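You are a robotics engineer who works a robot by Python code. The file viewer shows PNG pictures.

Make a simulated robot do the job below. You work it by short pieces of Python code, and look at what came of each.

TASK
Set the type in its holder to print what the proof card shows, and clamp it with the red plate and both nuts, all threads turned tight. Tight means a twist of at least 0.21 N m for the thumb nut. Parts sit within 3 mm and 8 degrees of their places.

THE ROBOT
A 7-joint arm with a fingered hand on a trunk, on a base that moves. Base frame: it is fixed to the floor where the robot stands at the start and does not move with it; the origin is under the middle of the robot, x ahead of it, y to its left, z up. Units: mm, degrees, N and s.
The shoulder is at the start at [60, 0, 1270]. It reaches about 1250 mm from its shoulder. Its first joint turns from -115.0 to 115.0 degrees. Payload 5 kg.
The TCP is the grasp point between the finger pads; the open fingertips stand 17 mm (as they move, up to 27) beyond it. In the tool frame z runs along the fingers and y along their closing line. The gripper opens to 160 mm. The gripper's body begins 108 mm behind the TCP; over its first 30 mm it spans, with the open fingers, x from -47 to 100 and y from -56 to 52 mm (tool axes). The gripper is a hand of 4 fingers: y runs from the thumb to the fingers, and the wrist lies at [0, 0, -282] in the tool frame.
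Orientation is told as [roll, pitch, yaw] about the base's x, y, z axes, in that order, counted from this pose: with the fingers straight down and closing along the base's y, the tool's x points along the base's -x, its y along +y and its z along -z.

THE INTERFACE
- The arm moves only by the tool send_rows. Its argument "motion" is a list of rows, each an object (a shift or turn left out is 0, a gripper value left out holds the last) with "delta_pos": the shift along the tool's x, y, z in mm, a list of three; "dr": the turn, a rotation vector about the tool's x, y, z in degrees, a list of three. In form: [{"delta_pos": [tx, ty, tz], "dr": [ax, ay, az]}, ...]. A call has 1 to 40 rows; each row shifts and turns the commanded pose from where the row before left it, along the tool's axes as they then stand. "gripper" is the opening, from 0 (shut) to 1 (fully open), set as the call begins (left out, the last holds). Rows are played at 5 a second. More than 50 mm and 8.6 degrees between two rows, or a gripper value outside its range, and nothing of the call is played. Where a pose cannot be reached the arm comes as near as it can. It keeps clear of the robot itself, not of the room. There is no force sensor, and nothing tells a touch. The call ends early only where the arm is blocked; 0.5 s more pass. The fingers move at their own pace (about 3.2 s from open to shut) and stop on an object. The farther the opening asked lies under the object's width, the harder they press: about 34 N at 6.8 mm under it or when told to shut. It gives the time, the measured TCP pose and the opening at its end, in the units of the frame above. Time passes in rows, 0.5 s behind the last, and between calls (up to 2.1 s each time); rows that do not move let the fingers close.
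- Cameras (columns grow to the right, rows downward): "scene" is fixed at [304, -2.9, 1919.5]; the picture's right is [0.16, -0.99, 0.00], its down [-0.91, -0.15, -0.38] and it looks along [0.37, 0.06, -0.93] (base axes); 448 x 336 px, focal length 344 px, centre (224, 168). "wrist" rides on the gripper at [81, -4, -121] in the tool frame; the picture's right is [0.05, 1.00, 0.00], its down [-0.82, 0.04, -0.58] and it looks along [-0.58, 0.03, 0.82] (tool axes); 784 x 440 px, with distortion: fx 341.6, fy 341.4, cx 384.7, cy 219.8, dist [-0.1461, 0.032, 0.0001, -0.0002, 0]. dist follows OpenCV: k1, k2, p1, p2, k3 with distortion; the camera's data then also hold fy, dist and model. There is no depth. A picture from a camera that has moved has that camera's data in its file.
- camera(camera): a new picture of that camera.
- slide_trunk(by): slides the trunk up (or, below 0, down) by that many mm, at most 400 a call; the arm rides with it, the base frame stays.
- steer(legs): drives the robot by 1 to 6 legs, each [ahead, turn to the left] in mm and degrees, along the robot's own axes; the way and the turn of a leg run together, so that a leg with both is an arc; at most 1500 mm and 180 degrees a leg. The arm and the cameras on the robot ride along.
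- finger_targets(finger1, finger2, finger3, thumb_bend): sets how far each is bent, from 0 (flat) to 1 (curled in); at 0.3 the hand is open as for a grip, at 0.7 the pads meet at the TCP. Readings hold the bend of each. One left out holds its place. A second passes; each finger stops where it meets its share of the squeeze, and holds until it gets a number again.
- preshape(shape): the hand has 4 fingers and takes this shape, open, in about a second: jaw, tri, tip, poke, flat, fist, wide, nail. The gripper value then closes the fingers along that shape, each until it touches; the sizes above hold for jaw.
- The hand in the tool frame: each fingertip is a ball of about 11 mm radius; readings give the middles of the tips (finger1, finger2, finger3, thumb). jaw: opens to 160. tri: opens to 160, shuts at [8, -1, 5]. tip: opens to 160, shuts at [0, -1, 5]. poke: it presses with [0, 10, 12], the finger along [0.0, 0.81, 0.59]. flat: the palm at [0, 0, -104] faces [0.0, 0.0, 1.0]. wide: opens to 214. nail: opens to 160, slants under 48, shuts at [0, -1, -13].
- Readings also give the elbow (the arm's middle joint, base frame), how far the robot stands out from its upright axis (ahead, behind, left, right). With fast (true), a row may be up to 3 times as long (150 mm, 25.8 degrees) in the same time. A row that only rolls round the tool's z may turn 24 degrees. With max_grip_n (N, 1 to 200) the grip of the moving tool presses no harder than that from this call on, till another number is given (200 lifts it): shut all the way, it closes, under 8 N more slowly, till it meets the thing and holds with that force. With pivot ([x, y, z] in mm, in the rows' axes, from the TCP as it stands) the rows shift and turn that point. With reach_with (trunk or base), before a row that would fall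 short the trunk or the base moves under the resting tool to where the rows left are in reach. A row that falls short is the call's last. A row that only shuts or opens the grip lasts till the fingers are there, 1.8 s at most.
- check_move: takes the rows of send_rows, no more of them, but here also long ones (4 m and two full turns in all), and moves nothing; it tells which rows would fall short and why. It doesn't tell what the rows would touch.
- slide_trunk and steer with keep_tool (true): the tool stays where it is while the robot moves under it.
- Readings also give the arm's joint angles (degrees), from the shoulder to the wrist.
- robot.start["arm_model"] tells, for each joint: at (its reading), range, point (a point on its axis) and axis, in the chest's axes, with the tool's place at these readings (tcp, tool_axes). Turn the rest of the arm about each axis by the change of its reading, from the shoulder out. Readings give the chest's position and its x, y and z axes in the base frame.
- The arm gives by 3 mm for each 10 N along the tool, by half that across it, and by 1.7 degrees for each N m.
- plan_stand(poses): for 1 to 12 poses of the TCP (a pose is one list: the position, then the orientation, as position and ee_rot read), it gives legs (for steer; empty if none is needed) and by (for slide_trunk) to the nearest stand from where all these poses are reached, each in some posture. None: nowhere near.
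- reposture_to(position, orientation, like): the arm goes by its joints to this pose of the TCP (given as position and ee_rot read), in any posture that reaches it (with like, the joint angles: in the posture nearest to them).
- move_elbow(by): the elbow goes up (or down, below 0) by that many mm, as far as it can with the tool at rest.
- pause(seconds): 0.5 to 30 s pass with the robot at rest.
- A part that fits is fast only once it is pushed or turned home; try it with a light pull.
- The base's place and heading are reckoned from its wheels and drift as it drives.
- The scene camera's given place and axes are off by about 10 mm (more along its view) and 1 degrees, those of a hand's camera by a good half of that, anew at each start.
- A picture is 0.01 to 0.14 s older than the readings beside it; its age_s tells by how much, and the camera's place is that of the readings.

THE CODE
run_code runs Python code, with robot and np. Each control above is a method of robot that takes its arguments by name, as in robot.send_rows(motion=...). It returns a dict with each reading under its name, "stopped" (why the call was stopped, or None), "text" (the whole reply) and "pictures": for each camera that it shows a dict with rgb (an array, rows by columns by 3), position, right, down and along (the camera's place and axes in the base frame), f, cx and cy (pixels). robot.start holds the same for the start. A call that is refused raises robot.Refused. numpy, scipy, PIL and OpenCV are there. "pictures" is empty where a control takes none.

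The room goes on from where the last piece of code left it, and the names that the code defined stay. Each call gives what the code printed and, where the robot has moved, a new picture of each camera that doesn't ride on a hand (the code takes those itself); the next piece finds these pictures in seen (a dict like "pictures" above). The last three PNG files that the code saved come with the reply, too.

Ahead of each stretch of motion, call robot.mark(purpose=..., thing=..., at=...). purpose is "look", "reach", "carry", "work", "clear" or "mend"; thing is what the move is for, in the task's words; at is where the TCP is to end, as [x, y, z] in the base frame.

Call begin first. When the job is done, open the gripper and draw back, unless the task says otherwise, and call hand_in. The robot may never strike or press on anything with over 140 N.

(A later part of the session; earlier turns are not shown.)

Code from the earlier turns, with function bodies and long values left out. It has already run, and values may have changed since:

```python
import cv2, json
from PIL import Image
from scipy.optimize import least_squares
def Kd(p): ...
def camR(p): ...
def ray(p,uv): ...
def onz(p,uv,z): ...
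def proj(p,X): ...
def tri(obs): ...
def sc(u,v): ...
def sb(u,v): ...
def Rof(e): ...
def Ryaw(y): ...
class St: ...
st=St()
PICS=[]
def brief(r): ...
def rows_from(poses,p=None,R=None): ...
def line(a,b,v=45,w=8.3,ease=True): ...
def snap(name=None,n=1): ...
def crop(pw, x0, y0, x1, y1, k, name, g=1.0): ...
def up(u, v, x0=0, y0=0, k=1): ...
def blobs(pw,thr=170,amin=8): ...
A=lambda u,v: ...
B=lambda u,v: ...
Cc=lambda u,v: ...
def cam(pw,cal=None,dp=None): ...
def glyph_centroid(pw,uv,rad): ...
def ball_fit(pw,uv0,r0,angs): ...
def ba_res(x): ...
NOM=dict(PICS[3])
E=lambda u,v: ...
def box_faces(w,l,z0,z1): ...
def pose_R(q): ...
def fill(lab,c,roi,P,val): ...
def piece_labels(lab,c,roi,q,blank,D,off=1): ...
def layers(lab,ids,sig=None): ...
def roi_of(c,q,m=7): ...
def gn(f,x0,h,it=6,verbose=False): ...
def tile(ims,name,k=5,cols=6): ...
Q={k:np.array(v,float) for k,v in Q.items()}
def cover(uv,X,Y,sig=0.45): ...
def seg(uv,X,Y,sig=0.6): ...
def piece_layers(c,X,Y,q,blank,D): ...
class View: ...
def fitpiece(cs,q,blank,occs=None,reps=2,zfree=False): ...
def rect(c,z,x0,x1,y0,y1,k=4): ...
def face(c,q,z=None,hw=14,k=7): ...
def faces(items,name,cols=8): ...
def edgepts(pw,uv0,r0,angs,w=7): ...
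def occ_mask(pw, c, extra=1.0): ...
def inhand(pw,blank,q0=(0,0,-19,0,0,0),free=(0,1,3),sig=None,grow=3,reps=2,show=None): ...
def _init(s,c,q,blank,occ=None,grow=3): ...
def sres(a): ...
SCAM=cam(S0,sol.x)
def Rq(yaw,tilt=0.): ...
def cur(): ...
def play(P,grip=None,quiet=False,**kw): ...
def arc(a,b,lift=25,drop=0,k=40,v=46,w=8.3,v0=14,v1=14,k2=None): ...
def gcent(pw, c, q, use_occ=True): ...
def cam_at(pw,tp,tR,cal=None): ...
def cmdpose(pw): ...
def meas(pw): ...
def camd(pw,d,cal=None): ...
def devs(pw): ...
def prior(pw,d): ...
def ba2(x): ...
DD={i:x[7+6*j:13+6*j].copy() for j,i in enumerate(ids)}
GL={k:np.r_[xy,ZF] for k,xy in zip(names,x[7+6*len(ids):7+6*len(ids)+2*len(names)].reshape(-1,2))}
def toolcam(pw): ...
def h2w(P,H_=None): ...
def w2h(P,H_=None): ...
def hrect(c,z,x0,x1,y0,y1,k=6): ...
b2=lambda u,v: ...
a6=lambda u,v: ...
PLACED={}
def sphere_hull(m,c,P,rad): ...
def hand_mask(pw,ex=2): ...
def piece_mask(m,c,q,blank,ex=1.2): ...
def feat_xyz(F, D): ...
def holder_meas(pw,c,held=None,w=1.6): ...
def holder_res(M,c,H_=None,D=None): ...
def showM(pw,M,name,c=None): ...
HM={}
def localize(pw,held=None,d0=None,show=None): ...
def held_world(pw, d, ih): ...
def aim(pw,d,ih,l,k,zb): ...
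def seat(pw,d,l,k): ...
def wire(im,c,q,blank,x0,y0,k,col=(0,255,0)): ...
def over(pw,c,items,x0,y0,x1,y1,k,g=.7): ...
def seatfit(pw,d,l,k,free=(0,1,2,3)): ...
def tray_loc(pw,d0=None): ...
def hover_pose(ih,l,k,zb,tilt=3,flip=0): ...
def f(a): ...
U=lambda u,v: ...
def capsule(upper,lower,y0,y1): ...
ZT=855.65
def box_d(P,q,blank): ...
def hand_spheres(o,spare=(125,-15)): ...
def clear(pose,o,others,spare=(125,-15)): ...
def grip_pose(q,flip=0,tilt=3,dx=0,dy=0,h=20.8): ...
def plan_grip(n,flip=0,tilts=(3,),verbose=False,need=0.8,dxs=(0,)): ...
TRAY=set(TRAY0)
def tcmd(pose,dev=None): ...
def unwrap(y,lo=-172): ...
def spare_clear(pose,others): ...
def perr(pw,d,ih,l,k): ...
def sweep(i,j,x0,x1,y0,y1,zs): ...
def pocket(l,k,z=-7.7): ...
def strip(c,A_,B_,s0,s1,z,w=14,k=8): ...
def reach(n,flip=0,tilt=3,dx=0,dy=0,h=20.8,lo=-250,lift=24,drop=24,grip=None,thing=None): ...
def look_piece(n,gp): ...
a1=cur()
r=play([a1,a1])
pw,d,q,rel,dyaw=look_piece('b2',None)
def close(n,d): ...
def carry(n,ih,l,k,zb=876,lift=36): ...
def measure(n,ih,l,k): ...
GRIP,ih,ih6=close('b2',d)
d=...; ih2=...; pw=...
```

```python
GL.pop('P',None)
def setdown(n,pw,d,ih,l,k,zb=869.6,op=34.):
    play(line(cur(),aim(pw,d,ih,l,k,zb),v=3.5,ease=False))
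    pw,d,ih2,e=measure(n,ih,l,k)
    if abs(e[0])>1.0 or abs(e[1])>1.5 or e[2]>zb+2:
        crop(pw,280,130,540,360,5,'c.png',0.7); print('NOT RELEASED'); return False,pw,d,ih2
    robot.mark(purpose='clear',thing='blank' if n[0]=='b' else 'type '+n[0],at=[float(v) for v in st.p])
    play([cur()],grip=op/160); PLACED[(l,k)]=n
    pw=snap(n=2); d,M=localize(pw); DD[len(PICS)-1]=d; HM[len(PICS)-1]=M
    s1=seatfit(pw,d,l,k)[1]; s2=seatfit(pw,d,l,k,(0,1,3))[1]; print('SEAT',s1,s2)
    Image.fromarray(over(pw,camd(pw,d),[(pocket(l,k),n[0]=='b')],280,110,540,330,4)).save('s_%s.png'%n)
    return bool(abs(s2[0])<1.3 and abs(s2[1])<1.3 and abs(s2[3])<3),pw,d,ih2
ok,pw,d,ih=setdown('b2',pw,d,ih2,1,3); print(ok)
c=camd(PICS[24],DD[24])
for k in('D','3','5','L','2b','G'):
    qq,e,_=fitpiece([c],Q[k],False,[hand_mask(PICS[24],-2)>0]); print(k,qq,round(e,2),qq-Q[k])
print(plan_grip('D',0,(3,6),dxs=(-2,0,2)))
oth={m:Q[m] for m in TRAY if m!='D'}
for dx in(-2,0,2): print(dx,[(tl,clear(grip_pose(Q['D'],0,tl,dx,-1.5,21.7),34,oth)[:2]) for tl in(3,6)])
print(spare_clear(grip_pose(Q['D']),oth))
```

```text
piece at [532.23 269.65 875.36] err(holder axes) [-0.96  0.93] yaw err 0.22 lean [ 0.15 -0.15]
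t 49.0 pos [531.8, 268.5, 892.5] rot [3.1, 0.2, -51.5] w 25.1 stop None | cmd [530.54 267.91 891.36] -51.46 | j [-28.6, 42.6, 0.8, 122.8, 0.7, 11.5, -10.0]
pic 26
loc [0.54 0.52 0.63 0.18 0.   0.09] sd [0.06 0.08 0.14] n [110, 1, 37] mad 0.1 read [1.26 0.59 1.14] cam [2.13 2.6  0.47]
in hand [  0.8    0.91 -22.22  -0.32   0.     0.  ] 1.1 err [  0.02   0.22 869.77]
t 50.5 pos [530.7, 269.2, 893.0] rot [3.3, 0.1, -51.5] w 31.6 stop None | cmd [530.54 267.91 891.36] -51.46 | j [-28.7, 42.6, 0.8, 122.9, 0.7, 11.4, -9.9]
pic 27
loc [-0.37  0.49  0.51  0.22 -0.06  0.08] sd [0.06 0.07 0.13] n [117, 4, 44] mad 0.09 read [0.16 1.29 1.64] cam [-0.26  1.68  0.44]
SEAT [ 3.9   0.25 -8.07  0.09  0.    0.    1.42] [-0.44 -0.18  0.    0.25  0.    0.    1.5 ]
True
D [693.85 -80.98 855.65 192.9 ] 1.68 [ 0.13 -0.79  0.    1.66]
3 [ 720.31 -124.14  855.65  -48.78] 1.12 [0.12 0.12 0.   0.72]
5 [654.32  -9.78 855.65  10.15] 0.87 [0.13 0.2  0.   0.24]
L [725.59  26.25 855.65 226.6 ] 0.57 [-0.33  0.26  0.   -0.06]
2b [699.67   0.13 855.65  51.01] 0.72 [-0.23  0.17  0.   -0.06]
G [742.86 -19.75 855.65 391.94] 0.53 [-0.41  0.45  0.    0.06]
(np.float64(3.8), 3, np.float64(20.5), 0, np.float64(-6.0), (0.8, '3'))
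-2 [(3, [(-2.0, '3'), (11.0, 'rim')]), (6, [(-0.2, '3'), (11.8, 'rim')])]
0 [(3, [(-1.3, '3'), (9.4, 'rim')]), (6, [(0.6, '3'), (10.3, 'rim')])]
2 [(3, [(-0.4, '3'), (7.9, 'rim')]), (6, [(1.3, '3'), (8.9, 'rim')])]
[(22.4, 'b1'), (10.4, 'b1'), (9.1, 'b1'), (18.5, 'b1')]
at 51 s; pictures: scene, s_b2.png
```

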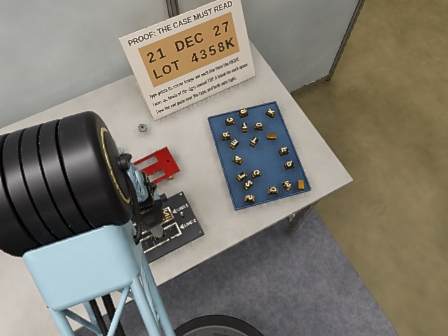

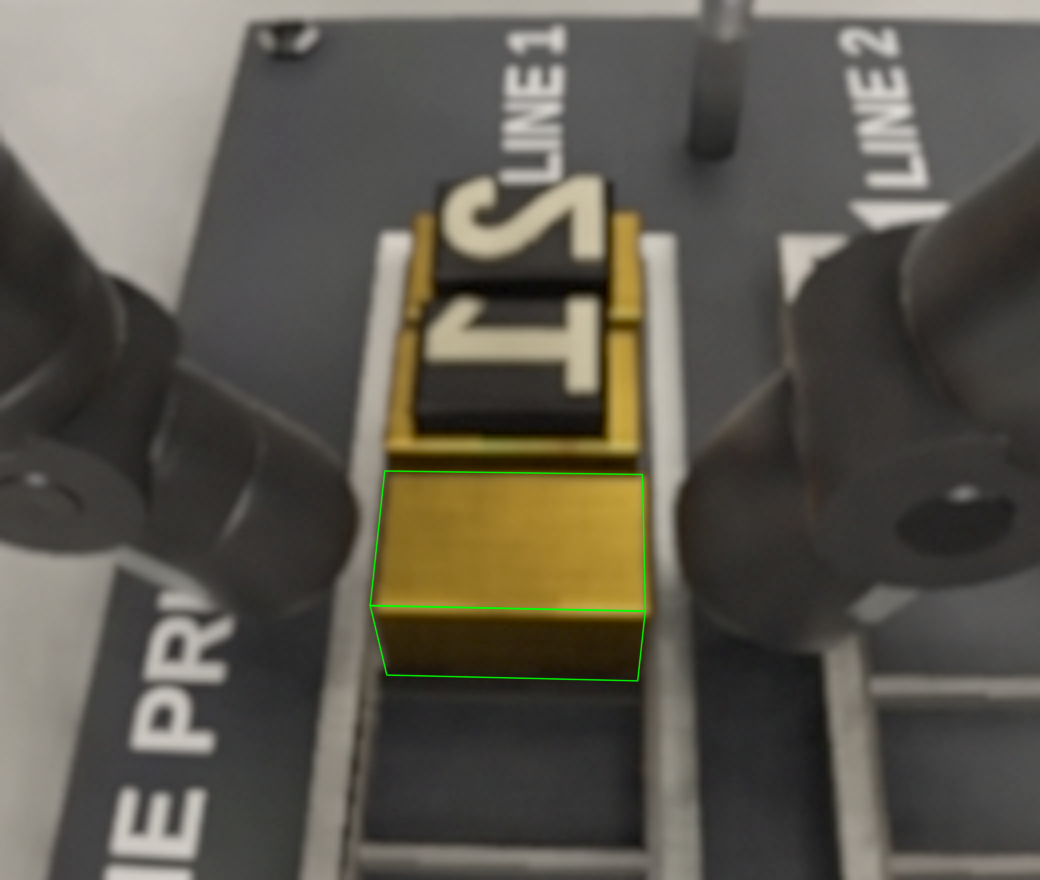

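```python
_hp=hover_pose
def hover_pose(ih,l,k,zb,tilt=None,flip=0): return _hp(ih,l,k,zb,st.tilt if tilt is None else tilt,flip)
DEV_T=np.array([0.6,.9,0.6]); DEV_H=np.array([0.5,0.3,0.9])
Q['D']=np.array([693.8,-80.5,ZT,191.8])
pw,d,q,rel,dyaw=reach('D',0,6,0.7,-0.8,21.2,grip=37/160)
crop(pw,150,120,670,400,3,'c.png',0.7)
```

```text
D [ 692.95  -79.86  876.85 -168.2     6.  ] [(-0.3, '3'), (9.5, 'rim'), (13.2, '5')] [(26.8, 'b1'), (15.1, 'b1'), (14.4, 'b1'), (23.9, 'b1')]
t 54.5 pos [693.3, -79.0, 877.7] rot [5.8, 0.2, -168.4] w 35.2 stop None | cmd [692.35 -80.76 876.25] -168.2 | j [-16.3, 53.2, -27.1, 107.5, 38.0, 26.1, 43.1]
pic 28
tray loc [ 1.09  1.53  1.98  0.23 -0.02 -0.22] {'L': 0.4, '2b': 0.6} read [0.95 1.76 1.45]
piece [694.43 -81.48 855.65 190.04] 0.74 was [693.8  -80.5  855.65 191.8 ] rel to tool [ -0.52   2.41 -22.58] dyaw -1.54
at 55 s; pictures: scene, c.png
```

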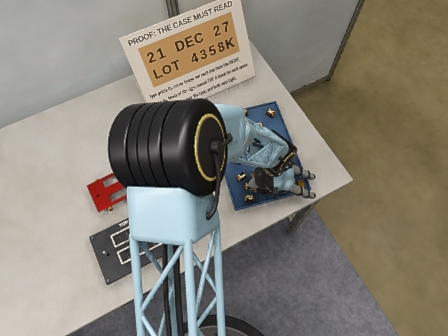

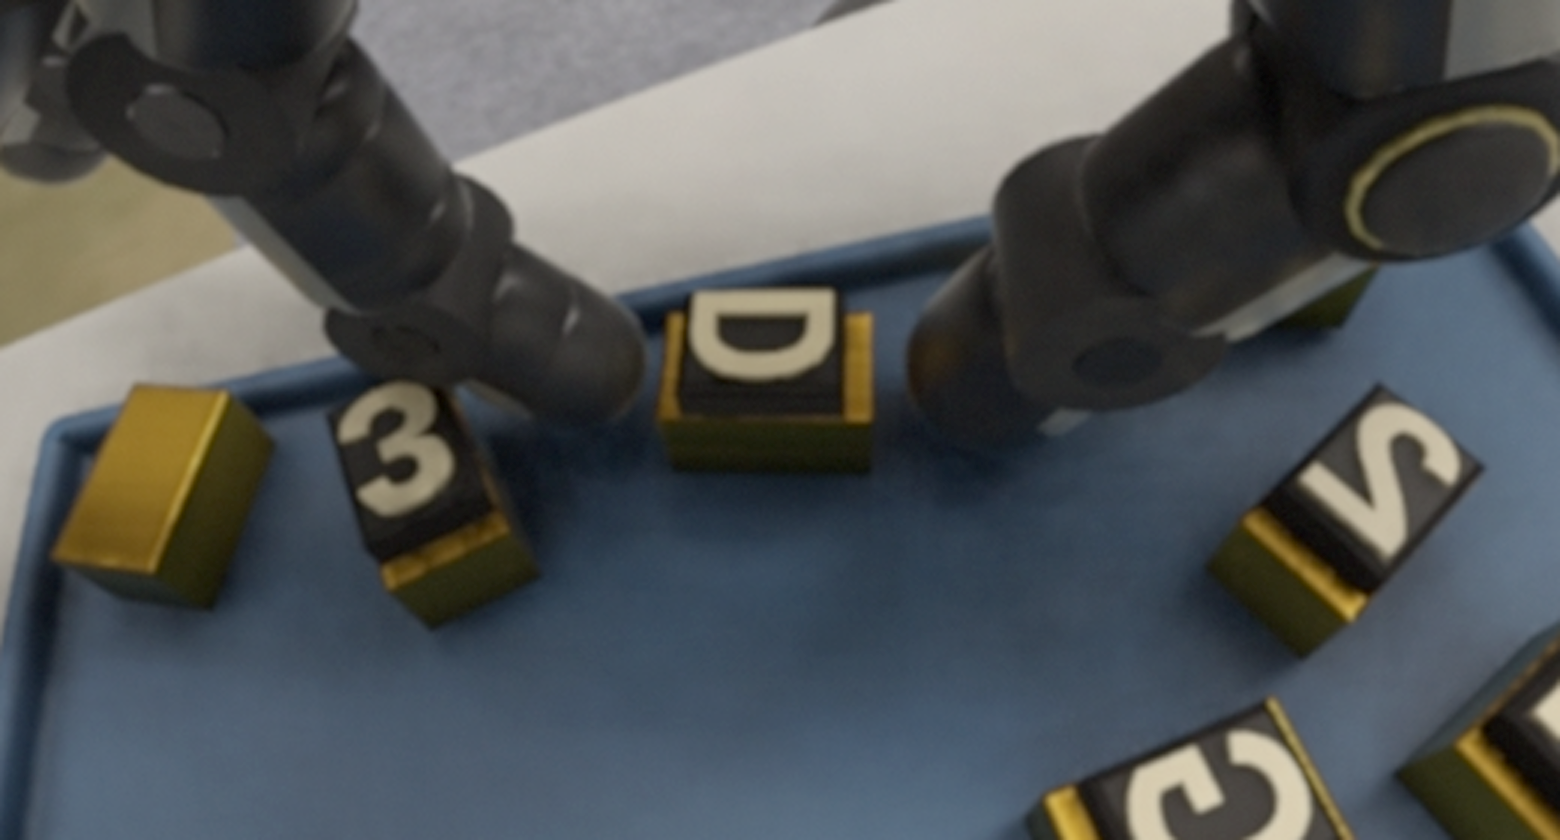

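```python
def nudge(rel,dyaw,dx=0,dy=0,h=20.8,use=(1,1,1,1)):
    a1=cur(); v=(np.array(rel)+[dx,dy,h])*use[:3]; a1[:3]+=pose_R([0,0,0,a1[3]])@v; a1[3]+=dyaw*use[3]; play([a1])
def rest(n,d,l,k,zb=869.6,op=36.):
    global GRIP
    GRIP,ih,ih6=close(n,d); crop(GRIP,280,160,540,330,3,'g_%s.png'%n,0.7)
    if not(max(abs(ih6[4:]))<4.5 and abs(ih[0])<2.5 and 23<st.last['grip_width']<29): print('CHECK GRIP'); return False,ih
    pw,d,ih2,er=carry(n,ih,l,k)
    if np.abs(ih2-ih)[[0,1,3]].max()>1.6: print('SHIFTED'); crop(pw,280,130,540,360,5,'c.png',0.7); return False,ih2
    ok,pw,d,ih=setdown(n,pw,d,ih2,l,k,zb,op); print('ok',ok); return ok,ih
Q['D']=q
nudge(rel,dyaw,0,-1.8,21.2,(0,1,1,1))
ok,ih=rest('D',d,1,4,870.3)
```

```text
t 55.1 pos [693.5, -79.9, 878.0] rot [5.8, 0.1, -169.6] w 35.8 stop None | cmd [692.48 -81.35 874.87] -169.74 | j [-16.7, 53.5, -27.5, 107.2, 38.3, 26.5, 44.2]
t 56.4 pos [692.9, -80.0, 877.8] rot [5.8, 0.2, -169.7] w 27.7 stop None | cmd [692.48 -81.35 874.87] -169.74 | j [-16.7, 53.5, -27.5, 107.2, 38.4, 26.4, 44.3]
[0.14, 0.65, 0.13, 0.63] [[29.8, 109.8, -3.3], [-0.7, 22.3, 5.8], [-30.8, 110.0, -3.4], [0.2, -26.4, 4.4]]
pic 29
tray loc [ 1.56  2.3   1.71  0.09 -0.13 -0.03] {'G': 0.2, 'L': 1.4, '2b': 0.4} read [0.42 1.35 2.93]
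in hand [  0.35  -0.3  -20.92   0.1    0.     0.  ] 0.66 free [  0.39  -0.21 -20.92   0.21   0.23  -0.12] 0.67
over stud by 12.5
t 60.6 pos [518.9, 286.3, 896.2] rot [6.0, 0.3, -52.2] w 27.0 stop None | cmd [518.58 285.1  896.02] -52.0 | j [-30.3, 41.5, 1.3, 125.1, 1.4, 7.5, -7.9]
pic 30
loc [ 0.08 -0.43  0.18  0.2   0.23 -0.14] sd [0.06 0.07 0.13] n [130, 7, 45] mad 0.11 read [0.32 1.2  0.18] cam [ 0.82  0.55 -0.31]
in hand [  0.05  -0.23 -20.92  -0.54   0.     0.  ] 0.8 err [ -0.5   -0.74 875.28]
piece at [518.42 284.57 875.28] err(holder axes) [-0.5  -0.74] yaw err -0.78 lean [0.31 0.06]
t 61.4 pos [520.3, 286.9, 893.0] rot [6.0, 0.3, -51.3] w 27.0 stop None | cmd [519.47 285.17 891.05] -51.22 | j [-30.0, 42.1, 1.5, 124.8, 0.9, 7.3, -8.5]
pic 31
loc [0.46 0.74 0.76 0.23 0.2  0.05] sd [0.06 0.07 0.13] n [130, 6, 37] mad 0.11 read [0.83 1.73 1.95] cam [ 0.9   2.02 -0.54]
in hand [  0.04  -0.25 -20.92  -0.34   0.     0.  ] 0.79 err [ -0.69   1.03 870.88]
t 62.9 pos [520.1, 286.8, 893.3] rot [5.9, 0.3, -51.3] w 35.8 stop None | cmd [519.47 285.17 891.05] -51.22 | j [-30.0, 42.1, 1.5, 124.8, 0.9, 7.3, -8.5]
pic 32
loc [0.33 0.72 1.09 0.22 0.19 0.05] sd [0.06 0.07 0.12] n [141, 11, 35] mad 0.11 read [0.63 1.63 2.25] cam [ 0.78  1.89 -0.34]
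SEAT [-0.15 -0.17 -0.34  0.01  0.    0.    1.09] [-0.33 -0.2   0.    0.    0.    0.    1.1 ]
ok True
at 63 s; pictures: scene, g_D.png, s_D.png
```

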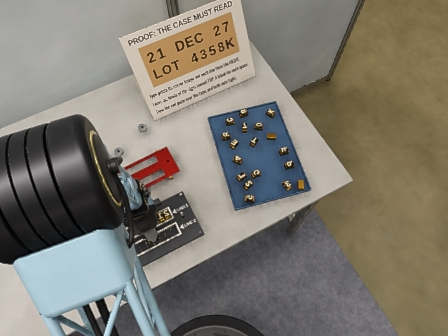

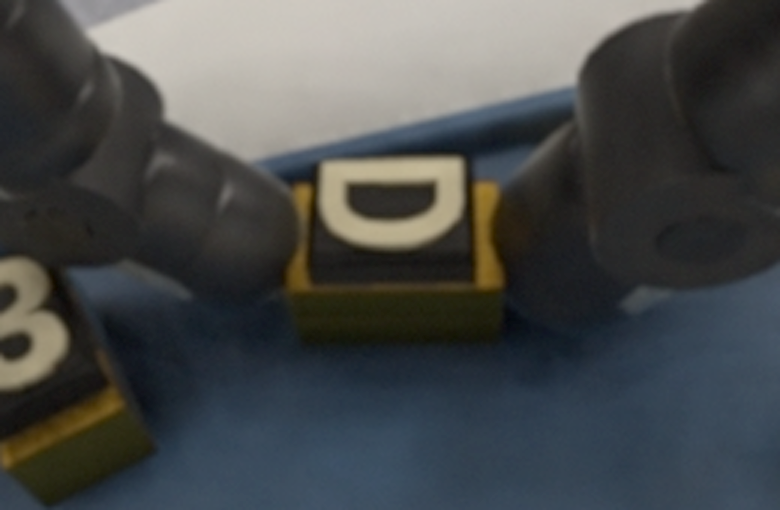

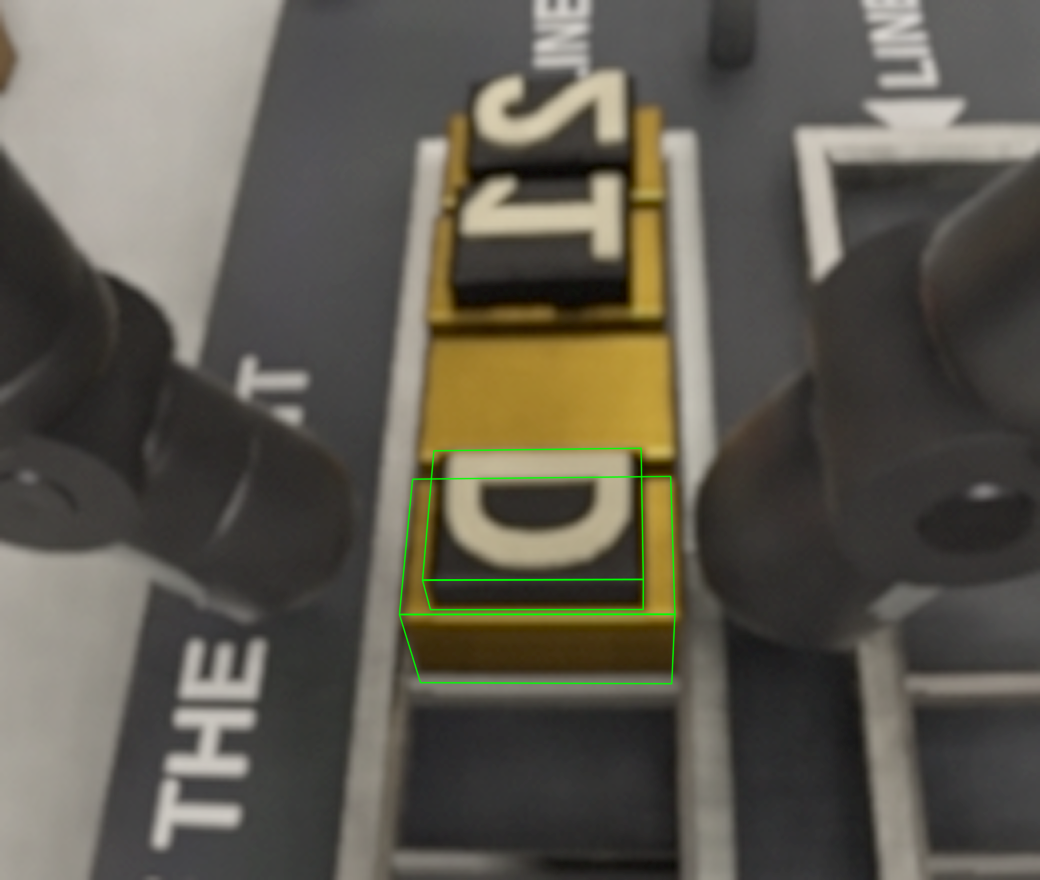

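```python
CARD=onz(SCAM,np.array([[620,480],[1023,303]])/4-.375,853); print(CARD)
ce=(CARD[1]-CARD[0])[:2]; ce/=np.linalg.norm(ce); cn_=np.array([ce[1],-ce[0]])
def card_gap(pose):
    P=np.array([[x_,y_,0] for x_,y_ in((45,138),(-45,138),(0,-100),(110,30),(110,-30),(-50,0))])@Rq(pose[3],pose[4]).T+pose[:3]
    return ((P[:,:2]-CARD[0,:2])@cn_).min().round()
for n in('E','C','7','8','K','O'): print(n,card_gap(grip_pose(Q[n])),end='; ')
oth={m:Q[m] for m in TRAY if m!='E'}
print([(t,clear(grip_pose(Q['E'],0,t),36,oth)[:2],spare_clear(grip_pose(Q['E'],0,t),oth)) for t in(3,5,6)])
DEV_T=np.array([0.8,1.1,1.1])
pw,d,q,rel,dyaw=reach('E',0,6,0,0,20.8)
crop(pw,0,0,784,440,2,'c.png',0.7)
```

```text
[[ 897.73  368.5   853.  ]
 [1148.18   35.15  853.  ]]
E 113.0; C 26.0; 7 95.0; 8 75.0; K 87.0; O 95.0; [(3, [(7.8, 'O'), (8.5, '7')], [(7.8, 'O'), (-0.9, 'O'), (-0.1, 'O'), (12.1, 'O')]), (5, [(9.8, '7'), (12.0, 'O')], [(12.0, 'O'), (3.1, 'O'), (3.7, 'O'), (15.4, 'O')]), (6, [(10.4, '7'), (14.1, 'O')], [(14.1, 'O'), (5.1, 'O'), (5.7, 'O'), (17.0, 'O')])]
E [ 840.07   69.01  876.45 -119.09    6.  ] [(10.8, '7'), (14.1, 'O'), (15.8, '8')] [(14.1, 'O'), (5.1, 'O'), (5.7, 'O'), (17.0, 'O')]
t 65.9 pos [840.9, 70.5, 876.5] rot [5.9, 0.2, -119.1] w 36.7 stop None | cmd [839.27  67.91 875.35] -119.09 | j [-17.3, 59.4, -16.9, 84.8, 20.2, 33.8, 21.7]
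pic 33
tray loc [-0.    2.54  0.49  0.32  0.25 -0.14] {'F': 1.4, 'G': 0.6, 'L': 8.3, '2b': 6.9, '4': 0.0} read [1.63 2.59 1.15]
piece [840.    69.64 855.65 240.46] 0.75 was [840.07  69.01 855.65 240.91] rel to tool [  0.34   1.03 -20.19] dyaw -0.3
at 66 s; pictures: scene, c.png
```

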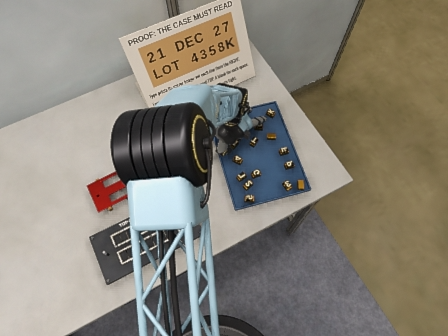

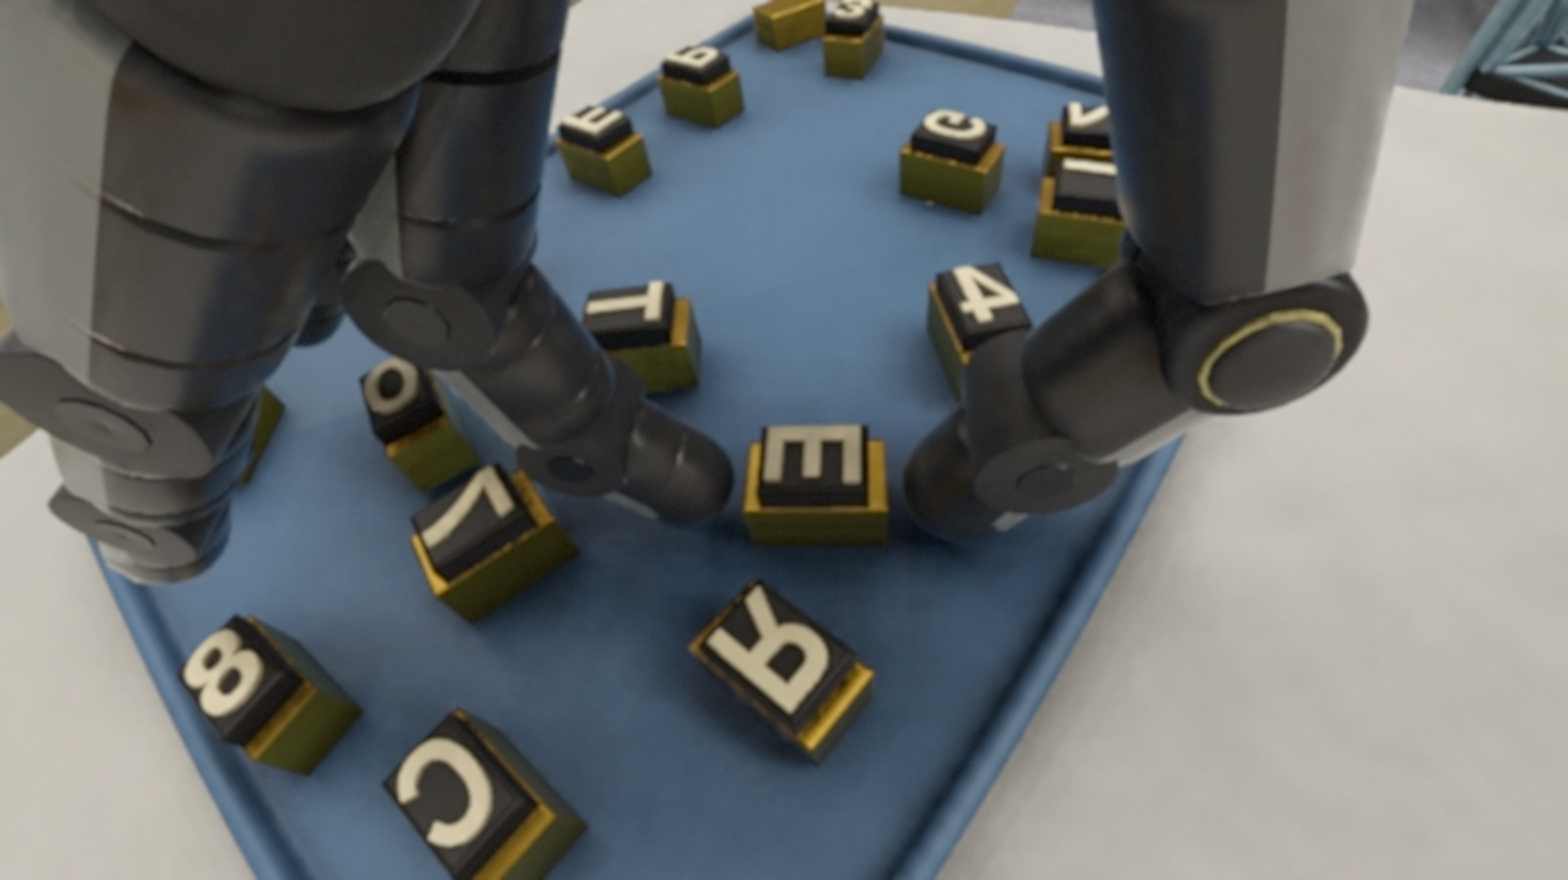

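```python
def hand_mask(pw,ex=2):
    m=np.zeros((440,784),np.uint8); cn=cam_at(NOM,np.zeros(3),np.eye(3)); T=pw['tips']
    for t,r0,j1,j2,j3,r1,r2 in((T[1],10.8,[0,20,-17],[0,33,-52],[0,12,-100],13.5,16),(T[3],12.9,[0,-11,-19],[0,-34,-52],[0,-17,-100],16.5,20)):
        sphere_hull(m,cn,[t,t+j1],[r0+ex,r1+ex]); sphere_hull(m,cn,[t+j1,t+j2],[r1+ex,r2+ex]); sphere_hull(m,cn,[t+j2,t+j3],[r2+ex,r2+ex])
    for t in(T[0],T[2]):
        b=np.array([t[0],45,-100]); mid=0.7*t+0.3*b+[0,4,0]; sphere_hull(m,cn,[t,mid],[12+ex,16+ex]); sphere_hull(m,cn,[mid,0.25*t+0.75*b],[16+ex,18+ex])
    return m
im=pw['rgb'].copy(); cs,_=cv2.findContours(hand_mask(pw,0),cv2.RETR_LIST,cv2.CHAIN_APPROX_NONE); cv2.drawContours(im,cs,-1,(255,0,0),1); Image.fromarray(im[::-1,::-1]).save('a.png')
d,ob=tray_loc(pw); c=camd(pw,d); DD[33]=d
Q['R']=np.array([865.,103,ZT,25])
for k in('7','8','C','R','T','4','G','O'):
    qq,e,_=fitpiece([c],Q[k],False,[hand_mask(pw,0)>0],reps=3); print(k,qq,round(e,2),qq-Q[k])
    if k in '8CR': Q[k]=qq
faces([(k,c,Q[k]) for k in('8','C','7','E')],'b.png',4)
```

```text
tray loc [ 0.5   3.06  1.13  0.22  0.14 -0.08] {'G': 0.2, '4': 0.2} read [1.63 2.59 1.15]
7 [910.67  45.01 855.65 100.87] 1.01 [ 0.1   0.89  0.   -0.03]
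8 [968.    57.01 855.65  30.66] 0.78 [-0.6  -0.11  0.   -2.07]
C [925.7   99.46 855.65 205.03] 0.65 [ 0.07  0.61  0.   -0.5 ]
R [864.77 103.1  855.65  23.  ] 1.14 [-0.23  0.1   0.   -2.  ]
T [860.88   4.05 855.65  65.2 ] 0.71 [ 0.54  0.86  0.   -0.36]
4 [782.67  48.59 855.65 162.81] 0.91 [ 0.62  1.34  0.   -1.59]
G [743.52 -19.1  855.65 392.43] 0.69 [0.26 1.1  0.   0.55]
O [922.96  -3.46 855.65   6.42] 0.73 [-0.25  0.93  0.   -0.34]
at 66 s; pictures: a.png, b.png
```

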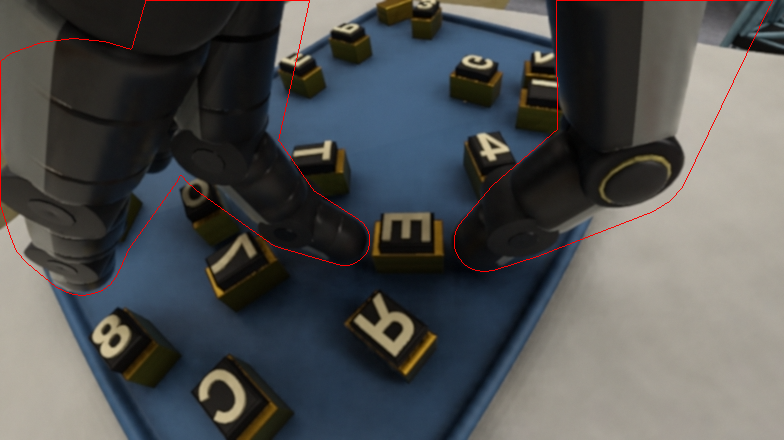

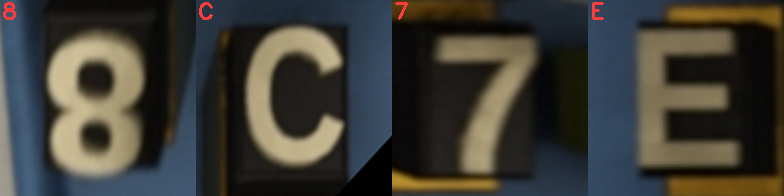

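```python
ok,ih=rest('E',d,1,5,870.3)
im=face(c,Q['8'],hw=13,k=25)[:,::-1]; Image.fromarray(np.hstack([im,im[::-1,::-1]])).save('a.png')
oth={m:Q[m] for m in TRAY if m!='C'}
print([(t,clear(grip_pose(Q['C'],0,t),36,oth)[:2],spare_clear(grip_pose(Q['C'],0,t),oth)[1]) for t in(3,5,6)])
```

```text
t 67.2 pos [840.0, 70.2, 877.5] rot [5.8, 0.3, -119.1] w 27.8 stop None | cmd [839.27  67.91 875.35] -119.09 | j [-17.3, 59.4, -16.9, 84.9, 20.3, 33.6, 21.6]
[0.15, 0.64, 0.15, 0.63] [[30.1, 109.2, -2.9], [0.0, 23.4, 5.2], [-29.8, 109.7, -3.8], [0.5, -25.5, 3.9]]
pic 34
tray loc [-0.4   2.13 -0.08  0.24  0.03  0.04] {'7': 0.1, 'G': 0.1} read [0.73 2.29 2.15]
in hand [  0.43   0.25 -19.62  -0.58   0.     0.  ] 0.68 free [  0.12   0.45 -19.62  -0.32   0.51   0.88] 0.68
t 70.5 pos [505.2, 303.7, 897.7] rot [5.9, -0.1, -51.4] w 27.7 stop None | cmd [505.3  301.14 894.72] -51.32 | j [-33.6, 41.3, 0.4, 125.4, 1.3, 7.3, -6.0]
pic 35
loc [-0.06  0.7   2.14 -0.09  0.    0.  ] sd [0.06 0.06 0.12] n [150, 13, 49] mad 0.1 read [-0.1   2.56  2.98] cam [1.62 2.82 1.7 ]
in hand [  0.56   0.73 -19.62  -0.7    0.     0.  ] 0.75 err [ -0.92   0.28 877.24]
piece at [506.17 301.84 877.24] err(holder axes) [-0.92  0.28] yaw err -0.12 lean [-0.07  0.06]
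t 71.6 pos [506.5, 301.8, 889.0] rot [5.9, 0.0, -51.4] w 27.6 stop None | cmd [505.65 300.25 887.77] -51.21 | j [-33.4, 42.3, 0.5, 125.2, 1.3, 6.5, -6.1]
pic 36
loc [ 0.28  0.8   0.87 -0.1   0.05 -0.15] sd [0.05 0.05 0.11] n [149, 11, 49] mad 0.11 read [0.85 1.55 1.23] cam [1.19 2.26 0.07]
in hand [  0.54   0.69 -19.62  -0.84   0.     0.  ] 0.79 err [  0.11   0.26 869.03]
t 73.0 pos [506.7, 302.1, 889.2] rot [6.0, -0.1, -51.4] w 34.7 stop None | cmd [505.65 300.25 887.77] -51.21 | j [-33.4, 42.3, 0.5, 125.2, 1.3, 6.6, -6.1]
pic 37
loc [ 0.52  1.09  1.07 -0.08 -0.   -0.16] sd [0.05 0.06 0.12] n [154, 13, 45] mad 0.09 read [1.05 1.85 1.43] cam [1.48 2.48 0.21]
SEAT [ 0.44  0.58 -0.04  0.29  0.    0.    1.04] [0.42 0.57 0.   0.29 0.   0.   1.04]
ok True
[(3, [(1.7, '8'), (10.5, '7')], (7.2, 'O')), (5, [(2.3, '8'), (10.8, '7')], (9.4, 'O')), (6, [(2.6, '8'), (11.0, '7')], (10.7, 'O'))]
at 73 s; pictures: scene, g_E.png, s_E.png, a.png
```

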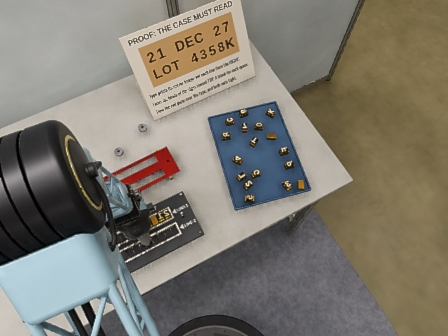

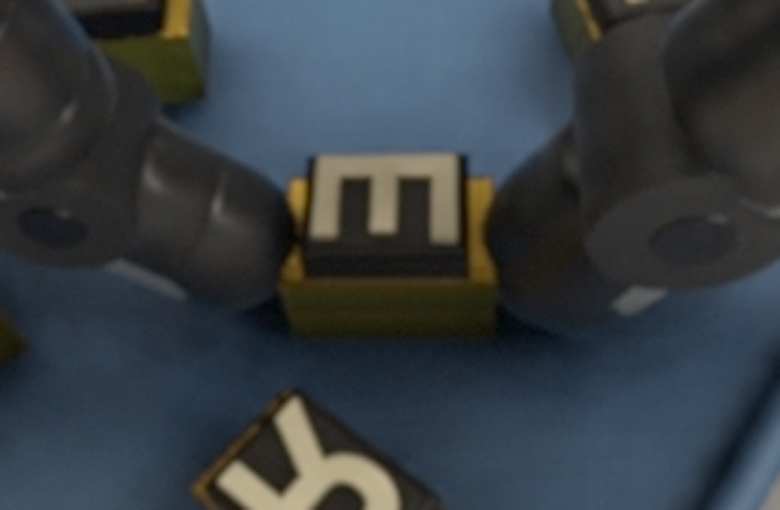

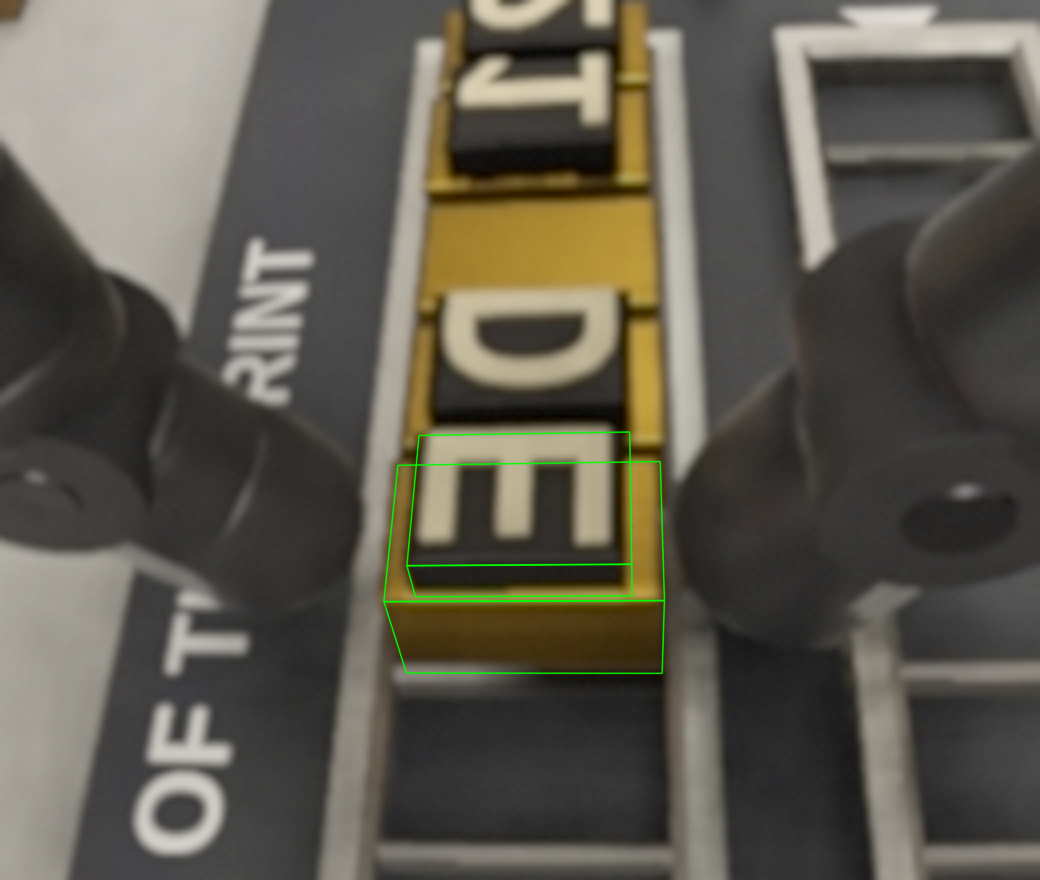

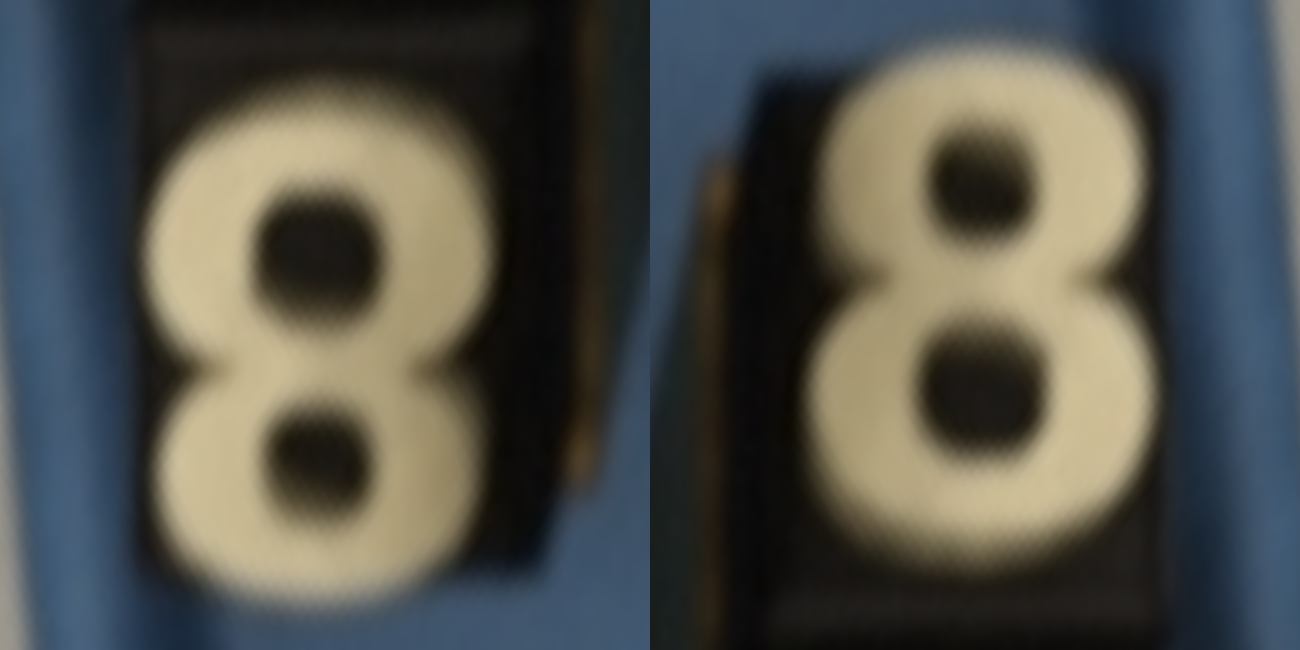

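```python
Q['8'][3]+=180
def tray_loc(pw,d0=None):
    d=np.array(devs(pw)[0]*.5+devs(pw)[1]*.5) if d0 is None else np.array(d0,float)
    hm=hand_mask(pw,-1.5)
    for rep in range(2):
        c=camd(pw,d); ob=[]
        for k in TRAY:
            if k not in GL: continue
            P=box_faces(15,21,0,24.7)[4][0]@pose_R(Q[k]).T+Q[k][:3]; nn=(P-c['position'])@camR(c)
            if nn[:,2].min()<30 or np.max(np.linalg.norm(nn[:,:2],axis=1)/nn[:,2])>1.4: continue
            uv=np.round(proj(c,P)).astype(int)
            if uv.min()<0 or uv[:,0].max()>783 or uv[:,1].max()>439 or hm[uv[:,1],uv[:,0]].any(): continue
            g=gcent(pw,c,Q[k])
            if g is not None: ob.append((k,g[0]))
        if not ob: print('no signs'); return least_squares(lambda a:prior(pw,a),d).x,[]
        sol=least_squares(lambda a:np.r_[((proj(camd(pw,a),[GL[k] for k,_ in ob])-[u for _,u in ob])/.7).ravel(),prior(pw,a)],d,loss='cauchy',f_scale=2); d=sol.x
    print('tray loc',d,{k:round(float(e),1) for (k,_),e in zip(ob,np.linalg.norm(sol.fun[:2*len(ob)].reshape(-1,2),axis=1)*.7)},'read',devs(pw)[0][:3],'cam',devs(pw)[1][:3])
    return d,ob
def piece(n,l,k,flip=0,tilt=6,dx=0,dy=0,h=20.8,zb=870.2,op=36.,**kw):
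    pw,d,q,rel,dyaw=reach(n,flip,tilt,dx,dy,h,**kw); Q[n]=q
    crop(pw,150,100,670,400,2,'r_%s.png'%n,0.7)
    if abs(rel[0]+dx)>3 or abs(rel[1])>4.2 or abs(dyaw)>5 or abs(rel[2]+h)>3: print('CHECK REACH'); return False,None
    if abs(rel[0])>1.5 or abs(rel[2]+h)>1.1 or abs(dyaw)>2.5: nudge(rel,dyaw,0,0,h,(1,0,1,1))
    return rest(n,d,l,k,zb,op)
DEV_T=np.array([0.7,1.6,1.1]); DEV_H=np.array([0.3,0.4,1.1])
ok,ih=piece('C',1,6)
```

```text
C [ 925.7    99.46  876.45 -154.97    6.  ] [(2.9, '8'), (11.2, '7'), (20.6, 'rim')] [(21.2, 'O'), (10.7, 'O'), (10.1, 'O'), (17.3, 'O')]
t 76.6 pos [925.9, 100.6, 876.6] rot [5.9, -0.2, -155.0] w 38.1 stop None | cmd [925.    97.86 875.35] -154.97 | j [-22.5, 71.7, -29.4, 61.0, 28.4, 52.1, 59.6]
pic 38
tray loc [ 0.5   3.88  0.9   0.06  0.16 -0.04] {'T': 0.2, 'G': 0.3, 'L': 0.4, '4': 0.3} read [0.9  2.74 1.25] cam [0.78 4.04 1.08]
piece [925.96  99.16 855.65 204.52] 0.62 was [925.7   99.46 855.65 205.03] rel to tool [  0.68   2.52 -20.6 ] dyaw -0.47
t 77.9 pos [926.1, 100.4, 876.4] rot [5.8, 0.0, -154.9] w 25.4 stop None | cmd [925.    97.86 875.35] -154.97 | j [-22.4, 71.7, -29.4, 61.1, 28.5, 52.0, 59.4]
[0.13, 0.64, 0.15, 0.63] [[29.7, 110.9, -4.9], [0.4, 22.1, 6.4], [-30.5, 108.5, -4.1], [0.4, -26.3, 4.4]]
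pic 39
tray loc [ 0.69  3.62  0.61  0.13  0.11 -0.01] {'G': 0.2, 'L': 0.5, '4': 0.2} read [1.1  2.54 1.05] cam [0.9  3.84 0.87]
in hand [  0.76   0.33 -20.31  -0.23   0.     0.  ] 0.52 free [  0.88   0.12 -20.31  -0.39  -0.55  -0.41] 0.52
t 81.8 pos [493.7, 318.0, 896.3] rot [5.9, 0.2, -51.7] w 25.3 stop None | cmd [492.44 317.56 895.21] -51.67 | j [-36.0, 41.5, 0.0, 125.6, 3.2, 7.0, -5.4]
pic 40
loc [-0.03 -0.76  1.39  0.06  0.15  0.08] sd [0.06 0.06 0.12] n [172, 13, 59] mad 0.08 read [1.26 0.44 1.09] cam [1.28 0.48 1.54]
in hand [  0.73   0.54 -20.31  -0.42   0.     0.  ] 0.77 err [  0.23  -0.79 876.29]
piece at [493.24 316.59 876.29] err(holder axes) [ 0.23 -0.79] yaw err -0.11 lean [0.13 0.08]
t 82.6 pos [494.1, 319.0, 890.8] rot [5.9, 0.3, -51.7] w 25.4 stop None | cmd [492.93 318.23 889.12] -51.56 | j [-36.1, 42.2, 0.0, 125.3, 3.2, 6.6, -5.4]
pic 41
loc [ 0.39 -0.18  1.77  0.03  0.16 -0.08] sd [0.05 0.05 0.11] n [170, 12, 60] mad 0.1 read [1.17 0.77 1.68] cam [2.26 1.06 1.08]
in hand [  0.75   0.4  -20.31  -0.45   0.     0.  ] 0.88 err [ -0.17   0.53 870.57]
t 84.1 pos [494.3, 319.1, 890.7] rot [5.9, 0.3, -51.7] w 35.4 stop None | cmd [492.93 318.23 889.12] -51.56 | j [-36.0, 42.2, 0.1, 125.3, 3.2, 6.6, -5.4]
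pic 42
loc [ 0.62 -0.08  1.77  0.1   0.09 -0.07] sd [0.05 0.05 0.12] n [190, 12, 54] mad 0.11 read [1.37 0.87 1.58] cam [2.52 1.22 1.09]
SEAT [ 0.46 -0.18 -0.18 -0.02  0.    0.    1.25] [ 0.36 -0.19  0.   -0.03  0.    0.    1.26]
ok True
at 84 s; pictures: scene, r_C.png, g_C.png, s_C.png
```

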